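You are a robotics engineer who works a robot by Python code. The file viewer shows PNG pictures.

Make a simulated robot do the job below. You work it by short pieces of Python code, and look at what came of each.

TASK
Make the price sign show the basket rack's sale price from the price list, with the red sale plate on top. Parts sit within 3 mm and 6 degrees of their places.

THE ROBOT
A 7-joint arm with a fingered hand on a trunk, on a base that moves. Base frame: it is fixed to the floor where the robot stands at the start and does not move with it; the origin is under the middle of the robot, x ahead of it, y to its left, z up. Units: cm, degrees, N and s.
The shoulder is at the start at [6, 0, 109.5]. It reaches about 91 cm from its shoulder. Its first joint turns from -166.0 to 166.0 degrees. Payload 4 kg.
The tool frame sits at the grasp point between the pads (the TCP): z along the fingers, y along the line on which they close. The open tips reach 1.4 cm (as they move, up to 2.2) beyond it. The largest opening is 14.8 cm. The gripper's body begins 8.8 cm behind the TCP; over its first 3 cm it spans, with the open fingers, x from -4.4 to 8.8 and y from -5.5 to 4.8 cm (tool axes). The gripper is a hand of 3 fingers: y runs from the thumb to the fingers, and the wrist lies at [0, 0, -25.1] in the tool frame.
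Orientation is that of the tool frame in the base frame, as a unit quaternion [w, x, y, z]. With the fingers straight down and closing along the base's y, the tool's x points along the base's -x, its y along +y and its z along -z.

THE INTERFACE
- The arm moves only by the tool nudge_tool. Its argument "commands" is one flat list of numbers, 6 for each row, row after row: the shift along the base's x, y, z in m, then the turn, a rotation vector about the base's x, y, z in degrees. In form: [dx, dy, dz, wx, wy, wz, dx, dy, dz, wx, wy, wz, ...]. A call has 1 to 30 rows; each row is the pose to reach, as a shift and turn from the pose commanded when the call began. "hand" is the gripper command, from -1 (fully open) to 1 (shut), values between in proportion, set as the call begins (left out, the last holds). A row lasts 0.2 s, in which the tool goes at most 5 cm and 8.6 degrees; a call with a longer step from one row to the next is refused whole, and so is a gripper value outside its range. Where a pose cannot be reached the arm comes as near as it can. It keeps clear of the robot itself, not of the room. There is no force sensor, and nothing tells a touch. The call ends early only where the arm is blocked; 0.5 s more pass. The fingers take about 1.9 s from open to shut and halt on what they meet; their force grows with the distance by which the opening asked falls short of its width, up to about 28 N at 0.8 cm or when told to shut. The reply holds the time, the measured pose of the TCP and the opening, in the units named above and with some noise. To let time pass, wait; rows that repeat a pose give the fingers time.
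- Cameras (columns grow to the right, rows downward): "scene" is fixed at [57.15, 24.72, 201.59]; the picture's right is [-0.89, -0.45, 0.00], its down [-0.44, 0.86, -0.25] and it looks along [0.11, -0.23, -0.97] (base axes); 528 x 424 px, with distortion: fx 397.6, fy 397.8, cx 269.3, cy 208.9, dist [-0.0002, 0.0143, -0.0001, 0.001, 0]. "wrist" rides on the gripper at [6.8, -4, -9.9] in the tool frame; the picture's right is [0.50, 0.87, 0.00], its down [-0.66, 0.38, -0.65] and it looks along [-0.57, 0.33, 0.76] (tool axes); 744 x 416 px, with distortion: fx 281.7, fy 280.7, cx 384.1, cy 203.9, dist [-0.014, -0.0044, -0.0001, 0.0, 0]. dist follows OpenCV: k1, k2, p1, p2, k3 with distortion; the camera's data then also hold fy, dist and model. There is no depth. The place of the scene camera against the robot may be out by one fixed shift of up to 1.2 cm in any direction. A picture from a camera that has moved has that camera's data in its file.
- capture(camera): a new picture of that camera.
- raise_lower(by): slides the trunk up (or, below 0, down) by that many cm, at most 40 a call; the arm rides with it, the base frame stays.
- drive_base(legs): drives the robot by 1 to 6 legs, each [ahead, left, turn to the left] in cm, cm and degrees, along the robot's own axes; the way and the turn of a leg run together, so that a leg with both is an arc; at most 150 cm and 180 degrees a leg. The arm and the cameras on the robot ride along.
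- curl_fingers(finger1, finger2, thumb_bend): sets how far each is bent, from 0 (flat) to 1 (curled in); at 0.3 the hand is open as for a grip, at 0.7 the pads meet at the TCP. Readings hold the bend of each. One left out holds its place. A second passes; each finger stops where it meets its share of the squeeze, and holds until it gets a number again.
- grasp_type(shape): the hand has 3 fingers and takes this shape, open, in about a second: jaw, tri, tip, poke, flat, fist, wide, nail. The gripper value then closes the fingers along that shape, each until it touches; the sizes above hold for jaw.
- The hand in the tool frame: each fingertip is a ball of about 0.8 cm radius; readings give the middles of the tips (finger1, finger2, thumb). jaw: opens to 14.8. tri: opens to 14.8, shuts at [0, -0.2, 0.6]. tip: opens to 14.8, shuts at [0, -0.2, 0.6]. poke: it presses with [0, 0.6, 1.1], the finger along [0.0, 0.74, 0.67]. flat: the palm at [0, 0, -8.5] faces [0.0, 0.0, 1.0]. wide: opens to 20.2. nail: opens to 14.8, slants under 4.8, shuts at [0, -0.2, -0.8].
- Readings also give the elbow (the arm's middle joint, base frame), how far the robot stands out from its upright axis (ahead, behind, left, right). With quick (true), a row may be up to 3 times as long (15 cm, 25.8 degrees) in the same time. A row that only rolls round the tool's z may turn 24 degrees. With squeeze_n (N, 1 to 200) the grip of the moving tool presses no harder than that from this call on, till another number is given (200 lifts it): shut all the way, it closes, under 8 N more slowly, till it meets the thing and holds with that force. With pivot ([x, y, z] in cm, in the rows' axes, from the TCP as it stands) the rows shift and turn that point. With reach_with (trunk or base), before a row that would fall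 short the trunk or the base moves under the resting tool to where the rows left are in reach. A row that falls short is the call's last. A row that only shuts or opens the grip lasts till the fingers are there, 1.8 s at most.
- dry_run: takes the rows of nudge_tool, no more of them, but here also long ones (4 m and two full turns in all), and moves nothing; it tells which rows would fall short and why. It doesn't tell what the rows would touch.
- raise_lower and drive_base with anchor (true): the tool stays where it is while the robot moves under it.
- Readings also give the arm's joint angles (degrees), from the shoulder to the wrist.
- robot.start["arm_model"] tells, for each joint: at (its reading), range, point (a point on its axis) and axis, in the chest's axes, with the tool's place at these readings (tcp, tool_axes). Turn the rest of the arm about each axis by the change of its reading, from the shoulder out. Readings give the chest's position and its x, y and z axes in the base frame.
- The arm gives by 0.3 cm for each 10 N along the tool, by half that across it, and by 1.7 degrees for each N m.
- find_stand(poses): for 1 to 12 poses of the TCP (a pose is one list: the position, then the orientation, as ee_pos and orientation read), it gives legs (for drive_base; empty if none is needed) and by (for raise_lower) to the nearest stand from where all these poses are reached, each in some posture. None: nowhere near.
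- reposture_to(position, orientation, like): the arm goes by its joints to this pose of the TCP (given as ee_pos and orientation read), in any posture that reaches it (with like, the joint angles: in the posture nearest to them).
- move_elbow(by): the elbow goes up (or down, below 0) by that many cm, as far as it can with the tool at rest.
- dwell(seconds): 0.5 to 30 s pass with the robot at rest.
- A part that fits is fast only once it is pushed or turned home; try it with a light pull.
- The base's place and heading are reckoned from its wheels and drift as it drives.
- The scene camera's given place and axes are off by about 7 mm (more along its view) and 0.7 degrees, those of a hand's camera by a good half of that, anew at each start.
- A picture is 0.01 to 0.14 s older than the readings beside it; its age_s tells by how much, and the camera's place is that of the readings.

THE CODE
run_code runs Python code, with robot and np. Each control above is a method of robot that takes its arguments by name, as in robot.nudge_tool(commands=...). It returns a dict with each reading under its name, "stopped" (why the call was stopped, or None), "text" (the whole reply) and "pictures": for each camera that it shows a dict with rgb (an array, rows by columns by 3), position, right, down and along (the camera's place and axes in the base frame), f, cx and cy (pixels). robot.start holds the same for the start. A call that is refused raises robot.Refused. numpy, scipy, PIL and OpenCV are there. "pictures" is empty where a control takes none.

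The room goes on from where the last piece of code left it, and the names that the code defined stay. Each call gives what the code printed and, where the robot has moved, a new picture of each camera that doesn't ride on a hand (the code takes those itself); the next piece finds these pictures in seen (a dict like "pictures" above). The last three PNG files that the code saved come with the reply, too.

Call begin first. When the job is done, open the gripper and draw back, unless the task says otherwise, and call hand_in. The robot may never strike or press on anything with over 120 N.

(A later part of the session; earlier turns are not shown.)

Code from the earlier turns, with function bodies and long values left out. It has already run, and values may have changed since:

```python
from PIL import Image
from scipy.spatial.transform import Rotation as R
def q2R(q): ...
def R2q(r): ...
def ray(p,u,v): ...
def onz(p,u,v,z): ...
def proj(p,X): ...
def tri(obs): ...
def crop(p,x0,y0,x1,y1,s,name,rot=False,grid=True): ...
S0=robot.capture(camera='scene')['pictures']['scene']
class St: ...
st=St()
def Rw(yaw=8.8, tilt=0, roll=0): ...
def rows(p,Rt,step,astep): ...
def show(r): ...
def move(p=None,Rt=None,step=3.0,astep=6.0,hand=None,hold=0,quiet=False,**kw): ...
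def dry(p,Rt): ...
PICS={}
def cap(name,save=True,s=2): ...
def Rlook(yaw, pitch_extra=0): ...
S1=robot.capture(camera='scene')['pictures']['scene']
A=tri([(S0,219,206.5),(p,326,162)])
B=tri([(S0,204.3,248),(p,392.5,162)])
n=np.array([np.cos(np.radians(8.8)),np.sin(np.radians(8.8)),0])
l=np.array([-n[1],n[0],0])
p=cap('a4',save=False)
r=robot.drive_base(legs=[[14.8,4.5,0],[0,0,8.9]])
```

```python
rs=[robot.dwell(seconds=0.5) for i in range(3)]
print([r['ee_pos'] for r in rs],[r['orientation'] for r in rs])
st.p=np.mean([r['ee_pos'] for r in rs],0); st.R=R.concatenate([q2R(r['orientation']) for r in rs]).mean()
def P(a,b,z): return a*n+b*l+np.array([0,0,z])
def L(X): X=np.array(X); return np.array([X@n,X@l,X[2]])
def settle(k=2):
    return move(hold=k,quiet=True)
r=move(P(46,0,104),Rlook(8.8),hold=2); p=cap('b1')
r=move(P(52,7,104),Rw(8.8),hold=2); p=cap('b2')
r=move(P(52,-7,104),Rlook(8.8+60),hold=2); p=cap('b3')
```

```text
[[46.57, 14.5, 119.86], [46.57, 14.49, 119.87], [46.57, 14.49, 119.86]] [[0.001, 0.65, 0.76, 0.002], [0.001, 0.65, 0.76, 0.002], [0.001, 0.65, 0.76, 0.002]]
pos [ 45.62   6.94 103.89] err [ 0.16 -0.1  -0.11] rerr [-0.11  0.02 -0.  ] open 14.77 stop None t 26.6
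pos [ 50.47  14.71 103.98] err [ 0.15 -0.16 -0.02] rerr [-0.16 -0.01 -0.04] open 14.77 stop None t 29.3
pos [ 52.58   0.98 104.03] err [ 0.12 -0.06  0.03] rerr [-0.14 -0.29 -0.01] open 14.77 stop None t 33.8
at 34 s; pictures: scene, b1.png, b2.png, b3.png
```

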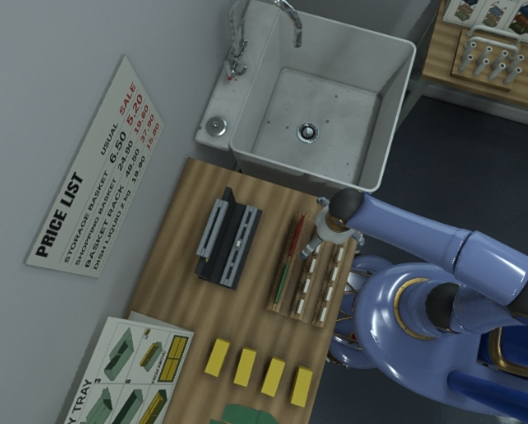

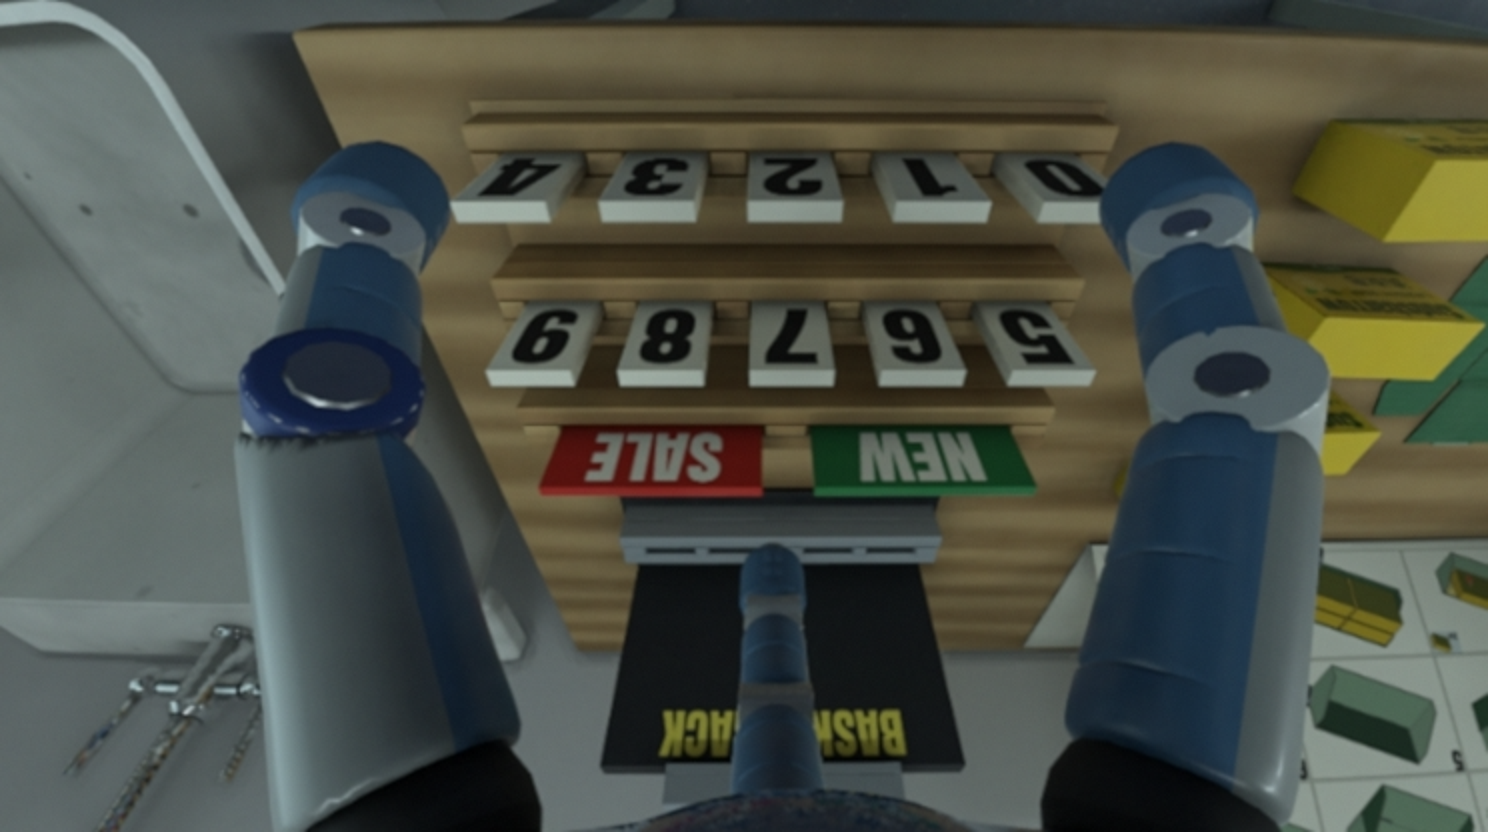

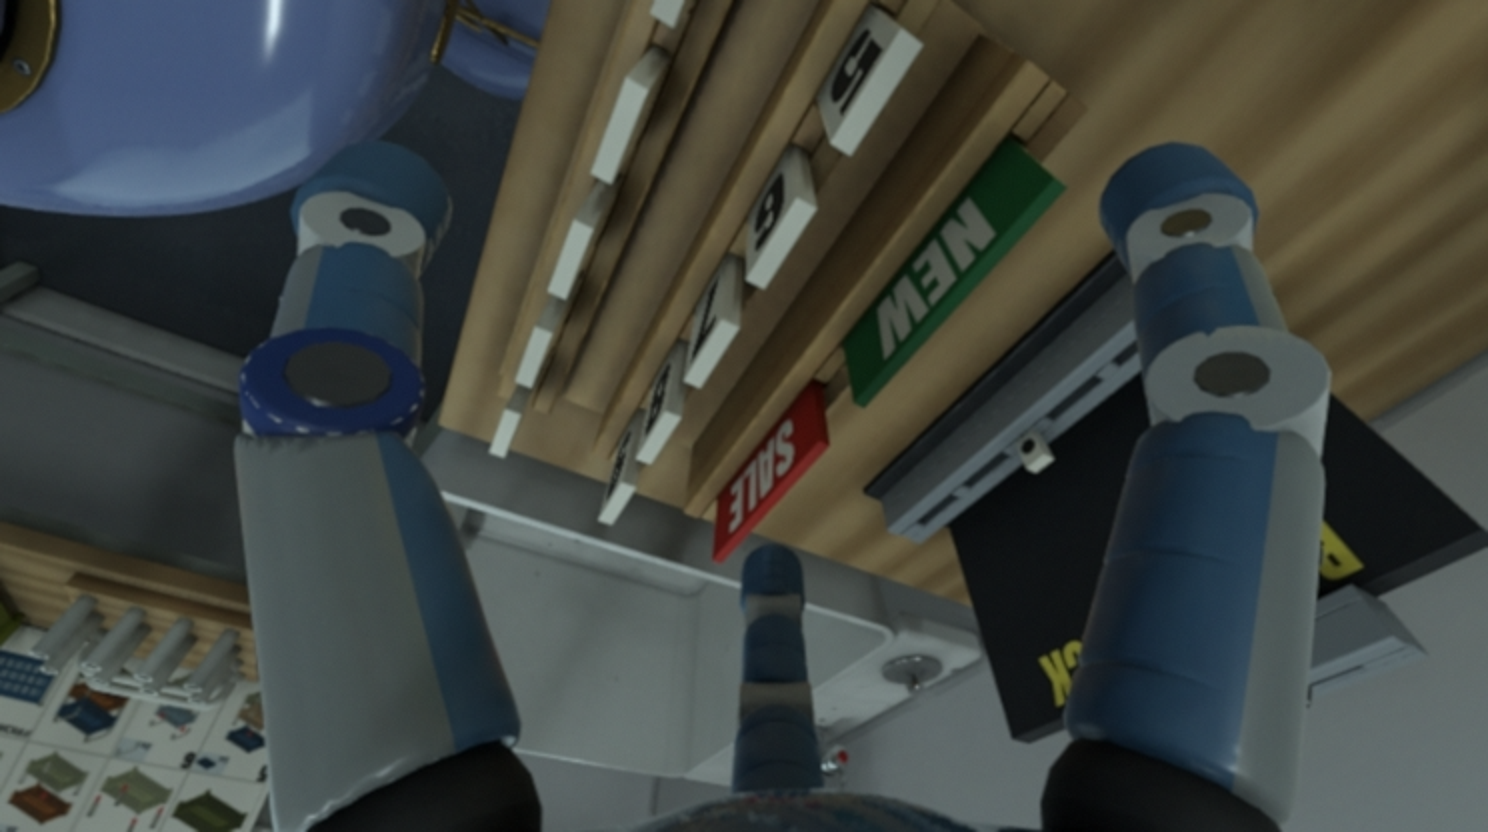

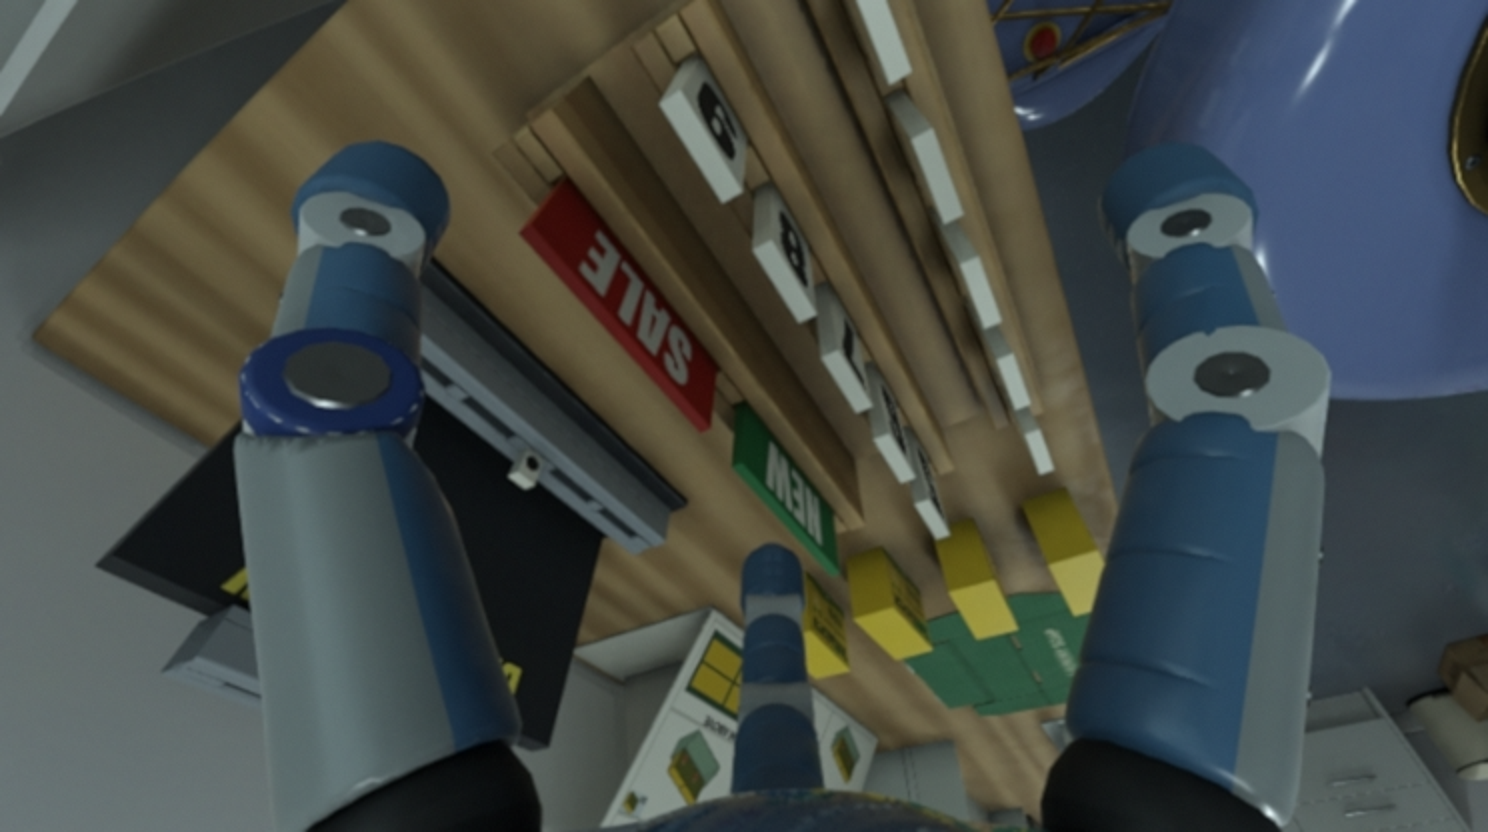

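```python
r=move(P(64,-3,106),Rlook(8.8+50),hold=2); p=cap('c1')
r=move(P(66,0,104),Rlook(8.8),hold=2); p=cap('c2')
r=move(P(69,4,104),Rw(8.8),hold=2); p=cap('c3')
print(r['text'])
```

```text
pos [ 63.91   6.7  105.97] err [ 0.2  -0.13 -0.03] rerr [-0.08 -0.14  0.02] open 14.77 stop None t 35.4
pos [ 65.38   9.88 104.12] err [ 0.16 -0.22  0.12] rerr [-0.23  0.04  0.22] open 14.77 stop None t 37.8
pos [ 67.65  14.36 103.99] err [ 0.07 -0.15 -0.01] rerr [-0.35  0.3   0.28] open 14.77 stop None t 40.4
clock: 40.4
ee_pos: [67.65, 14.36, 103.99]
orientation: [0.0, 0.649, 0.761, -0.004]
opening: 14.77
shape: jaw
bend: [0.3, 0.3, 0.3]
fingertips: [[7.04, 4.12, 0.6], [-7.09, 4.09, 0.55], [-0.02, -8.22, 0.64]]
joint angles: [-21.2, 25.5, -25.6, 90.2, 11.3, 67.1, -6.9]
elbow: [36.74, 12.7, 138.68]
joints allow a turn about the tool's z of: [210.0, -180.0]
trunk travel left (down, up): [-53.0, 6.0]
robot x, y, heading: [14.55, 4.7, 8.9]
stands out: [59.1, 29.8, 32.2, 29.9]
chest position: [14.8, 4.54, 109.52]
chest axes: [[0.9883, 0.1528, -0.0001], [-0.1528, 0.9883, 0.0], [0.0001, 0.0, 1.0]]
at 40 s; pictures: scene, c1.png, c2.png, c3.png
```

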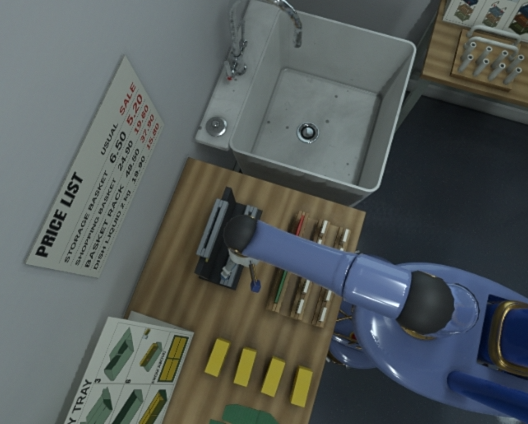

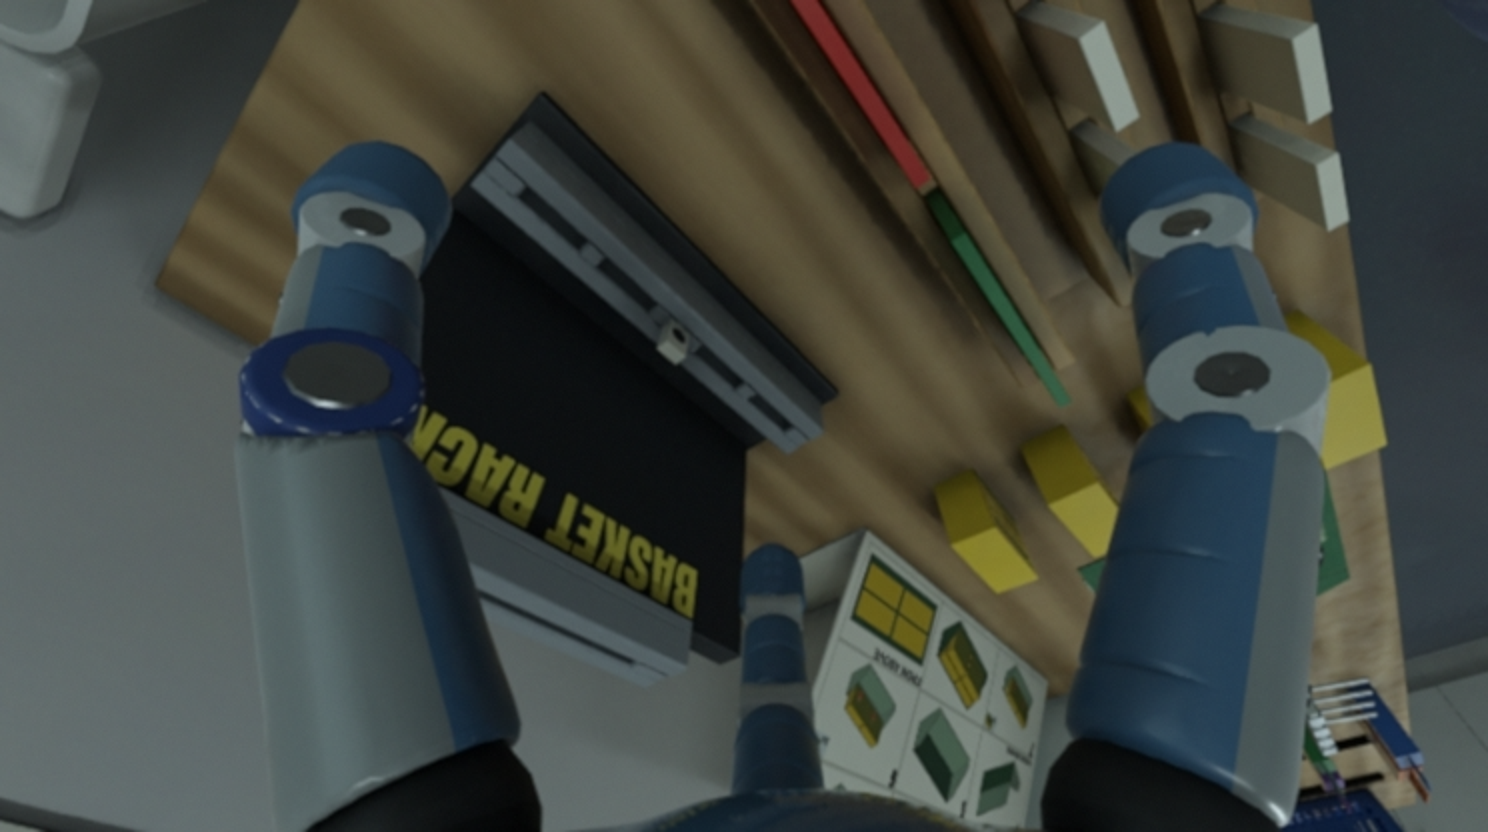

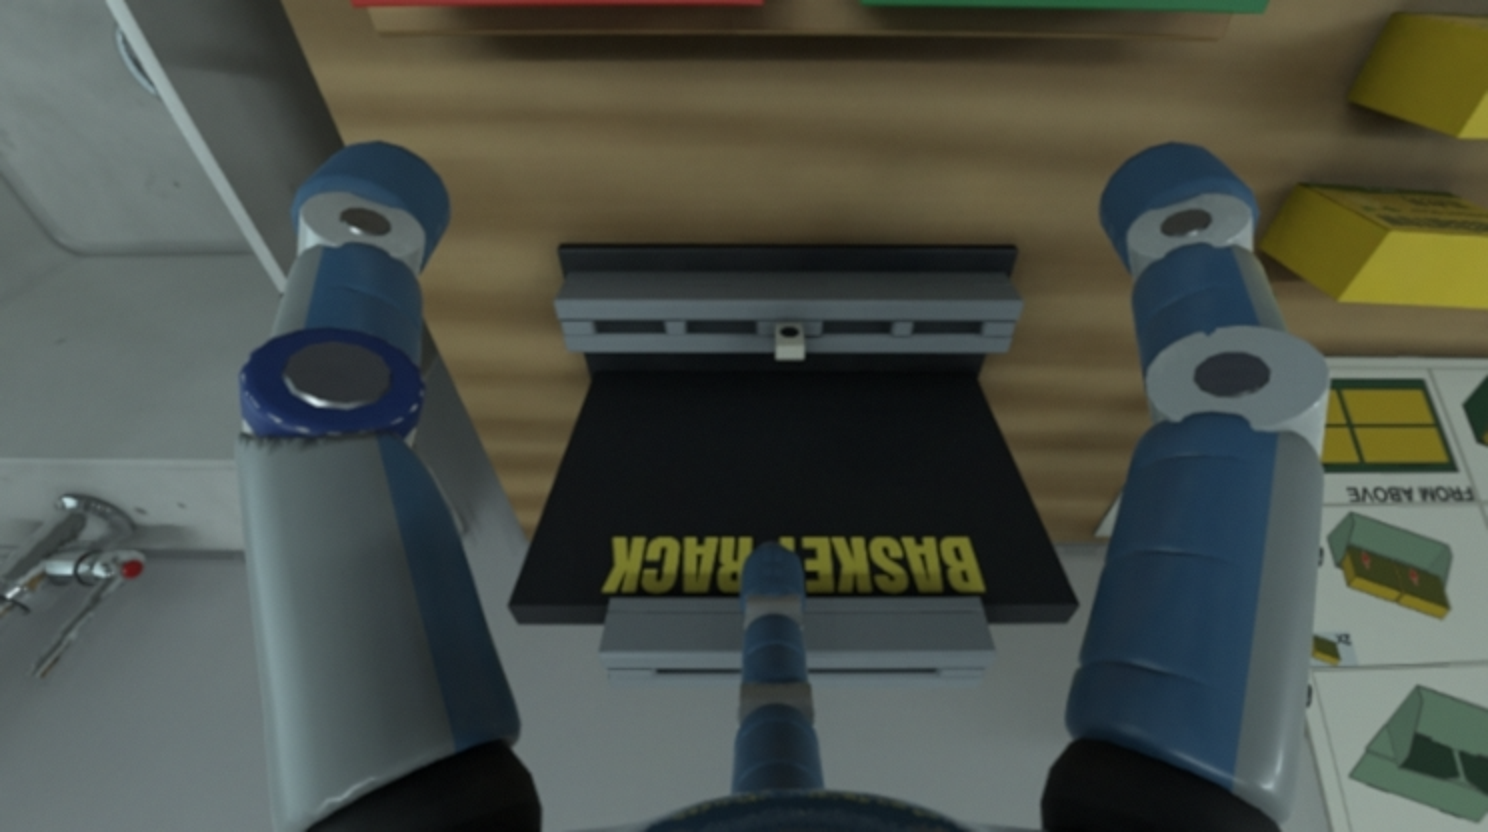

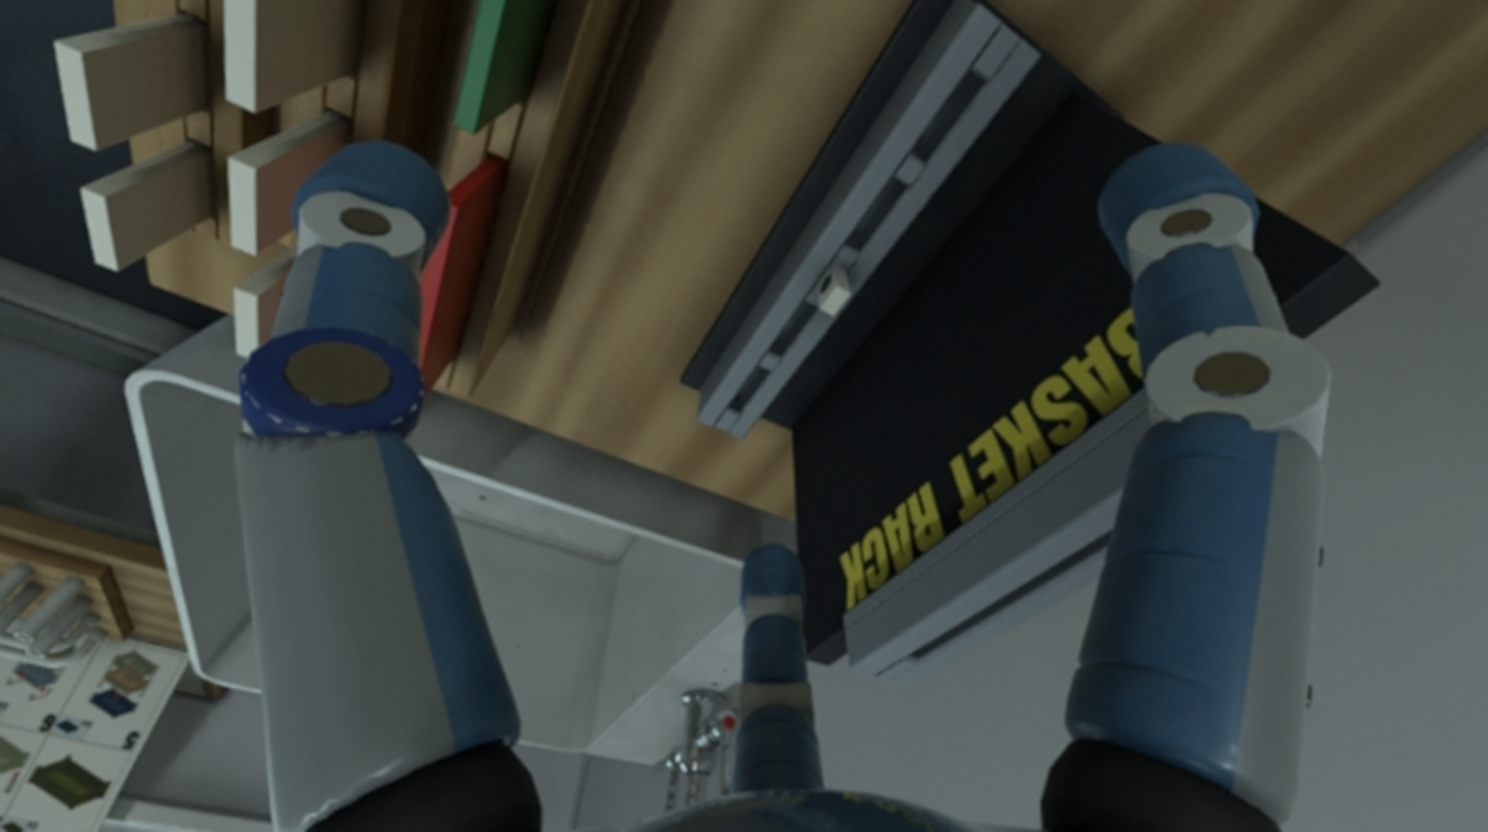

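```python
def h(x,y): return (x/2-0.25,y/2-0.25)
B1,B2,B3,C1,C2,C3=[PICS[k] for k in ('b1','b2','b3','c1','c2','c3')]
for nm,o in dict(FR=[(750,369),(684,380),(836,344)],FL=[(834,369),(724,318),(871,405)],BR=[(750,385),(698,389),(820,354)],BL=[(834,385),(740,326),(857,414)]).items():
    X,e=tri([(pp,*h(*xy)) for pp,xy in zip((B1,B2,B3),o)]); print(nm,L(X),e)
def crop2(p,x0,y0,x1,y1,s,name,gain=1.0,lines=None):
    from PIL import ImageDraw
    rgb=np.clip(p['rgb'].astype(float)*gain,0,255).astype(np.uint8)
    im=Image.fromarray(rgb).crop((x0,y0,x1,y1)).resize(((x1-x0)*s,(y1-y0)*s),Image.BICUBIC)
    d=ImageDraw.Draw(im); stp=10 if s>=5 else 20
    for x in range((x0//stp+1)*stp,x1,stp):
        d.line([((x-x0+.5)*s,0),((x-x0+.5)*s,8)],fill=(255,255,0)); d.text(((x-x0+.5)*s-8,10),str(x),fill=(255,255,0))
    for y in range((y0//stp+1)*stp,y1,stp):
        d.line([(0,(y-y0+.5)*s),(8,(y-y0+.5)*s)],fill=(255,255,0)); d.text((10,(y-y0+.5)*s-5),str(y),fill=(255,255,0))
    if lines is not None:
        for uv,col in lines:
            d.line([((u-x0+.5)*s,(v-y0+.5)*s) for u,v in uv],fill=col,width=1)
    im.save(name)
crop2(C2,270,115,520,195,6,'z1.png',1.8)
crop2(C1,220,40,430,235,7,'z2.png',1.8)
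crop2(C3,335,0,530,225,6,'z3.png',1.8)
```

```text
FR [52.52 -1.08 94.61] [array([-1.1, -1. ]), array([ 0.1, -0.3]), array([-0.3,  1.4])]
FL [52.55  2.57 94.68] [array([-0.1, -0.1]), array([-0.4, -0.3]), array([-0.4,  0.3])]
BR [53.24 -1.09 94.8 ] [array([-1.1, -0.9]), array([ 0.5, -0.1]), array([0.1, 1.2])]
BL [53.27  2.63 94.83] [array([ 0.1, -0.4]), array([-0.1,  0.1]), array([-0.2,  0.3])]
at 40 s; pictures: z1.png, z2.png, z3.png
```

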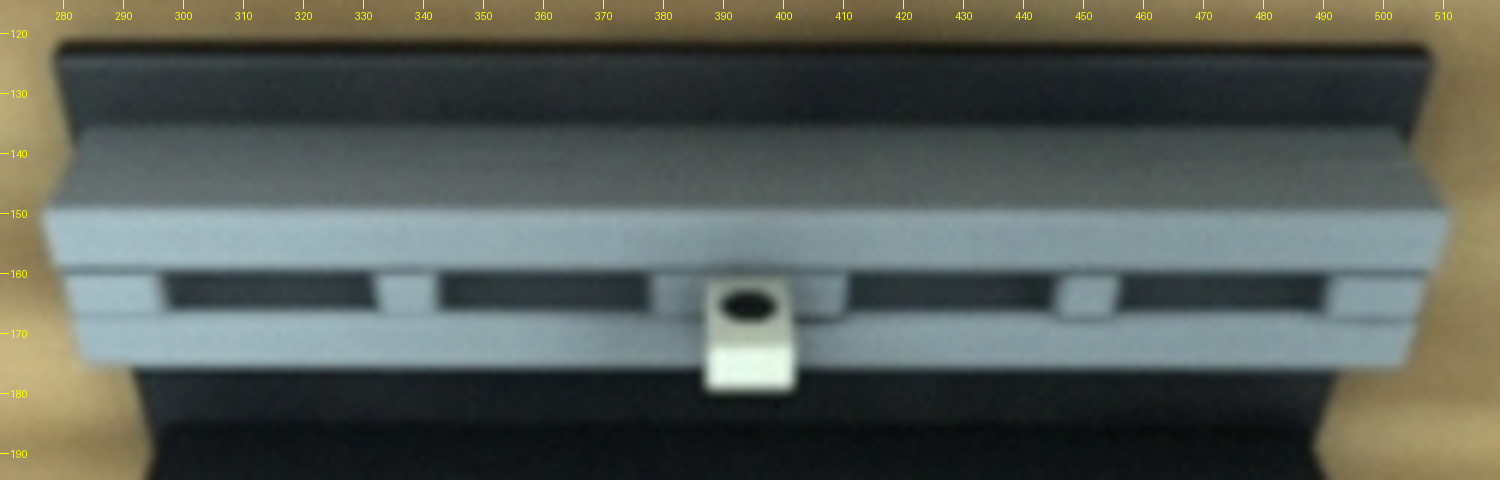

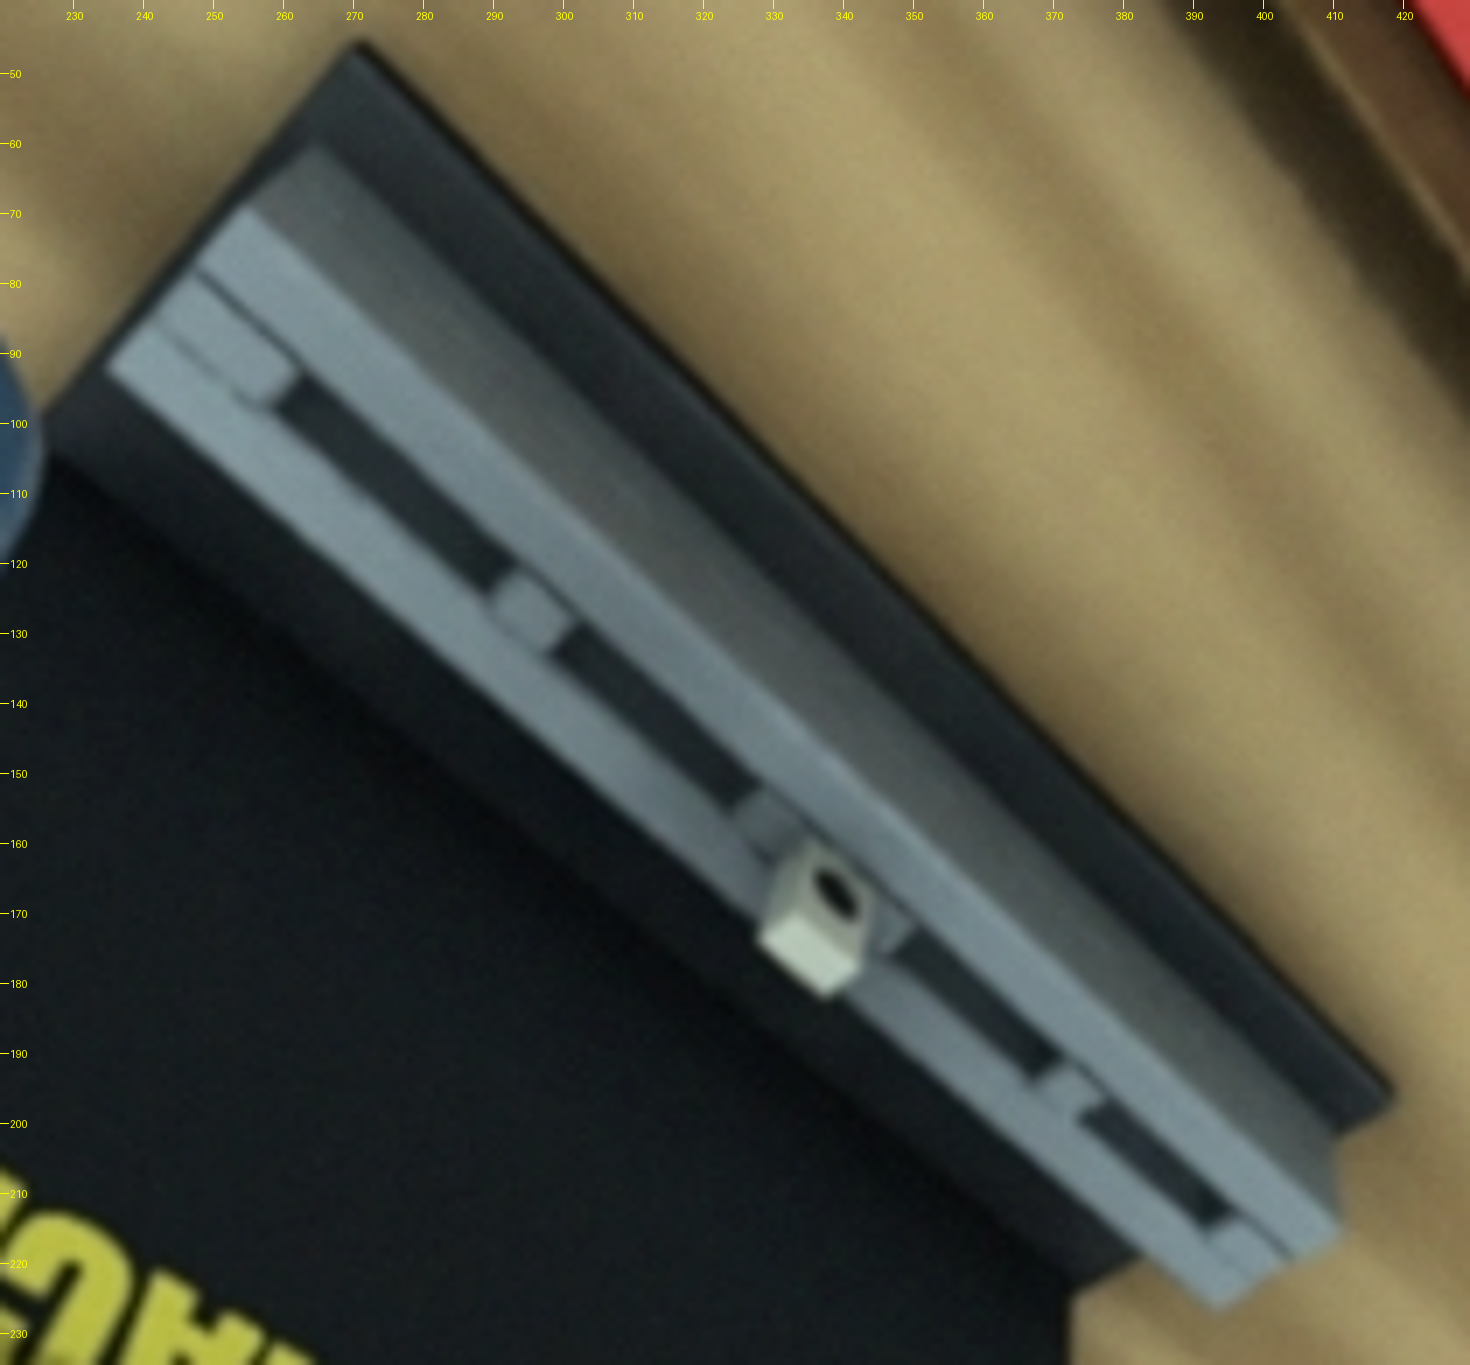

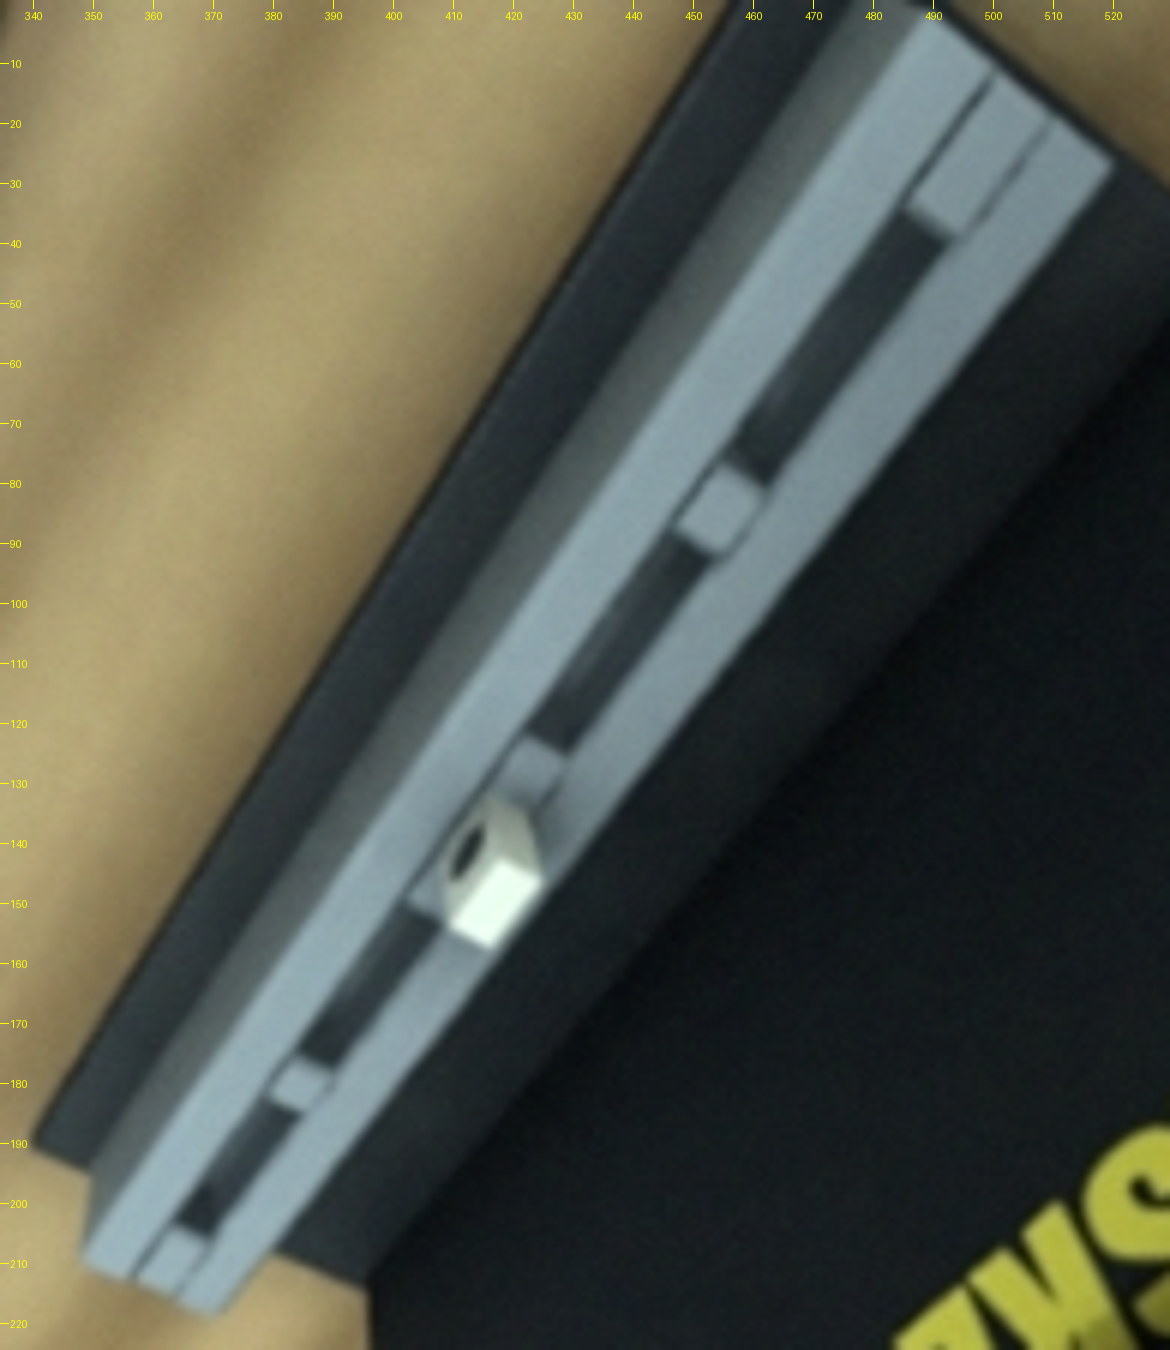

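```python
r=move(P(66,2,108),Rw(8.8))
r=robot.raise_lower(by=6); print(r['text']); st.last=r
st.p=st.p+np.array([0,0,6.0])
r=move(P(72,0,112),Rlook(8.8),hold=2); p=cap('d1')
r=move(P(76,-4,111),Rlook(8.8+50),hold=2); p=cap('d2')
r=move(P(77,4,111),Rw(8.8),hold=2); p=cap('d3')
print(r['text'])
```

```text
pos [ 65.09  11.97 107.98] err [ 0.17 -0.1  -0.02] rerr [-0.22 -0.26 -0.2 ] open 14.77 stop None t 41.3
clock: 42.6
ee_pos: [65.11, 12.08, 113.93]
orientation: [0.002, 0.652, 0.758, 0.0]
opening: 14.77
shape: jaw
bend: [0.3, 0.3, 0.3]
fingertips: [[7.04, 4.12, 0.6], [-7.09, 4.09, 0.55], [-0.02, -8.22, 0.64]]
joint angles: [-21.4, 18.2, -27.0, 92.8, 8.4, 71.0, -7.0]
elbow: [33.13, 10.73, 146.19]
trunk travel left (down, up): [-59.0, 0.0]
robot x, y, heading: [14.55, 4.7, 8.9]
stands out: [56.1, 29.8, 32.2, 29.9]
chest position: [14.86, 4.48, 115.11]
chest axes: [[0.9883, 0.1528, 0.0], [-0.1528, 0.9883, -0.0001], [0.0, 0.0001, 1.0]]
pos [ 71.29  10.9  111.94] err [ 0.14 -0.11 -0.06] rerr [ 0.11 -0.02 -0.  ] open 14.77 stop None t 45.1
pos [ 75.88   7.74 111.21] err [0.16 0.07 0.21] rerr [-0.25  0.05  0.27] open 14.77 stop None t 47.4
pos [ 75.71  15.74 111.07] err [0.23 0.01 0.07] rerr [-0.32 -0.02  0.12] open 14.77 stop None t 51.7
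clock: 51.7
ee_pos: [75.71, 15.74, 111.07]
orientation: [0.002, 0.65, 0.76, -0.002]
opening: 14.77
shape: jaw
bend: [0.3, 0.3, 0.3]
fingertips: [[7.04, 4.12, 0.6], [-7.09, 4.09, 0.55], [-0.02, -8.22, 0.64]]
joint angles: [-16.8, 40.1, -26.8, 65.2, 17.0, 78.3, -8.1]
elbow: [43.04, 14.62, 139.17]
joints allow a turn about the tool's z of: [200.0, -180.0]
trunk travel left (down, up): [-59.0, 0.0]
robot x, y, heading: [14.55, 4.7, 8.9]
stands out: [67.1, 29.8, 32.2, 29.9]
chest position: [14.86, 4.55, 115.59]
chest axes: [[0.9883, 0.1528, -0.0001], [-0.1528, 0.9883, 0.0], [0.0001, 0.0, 1.0]]
at 52 s; pictures: scene, d1.png, d2.png, d3.png
```

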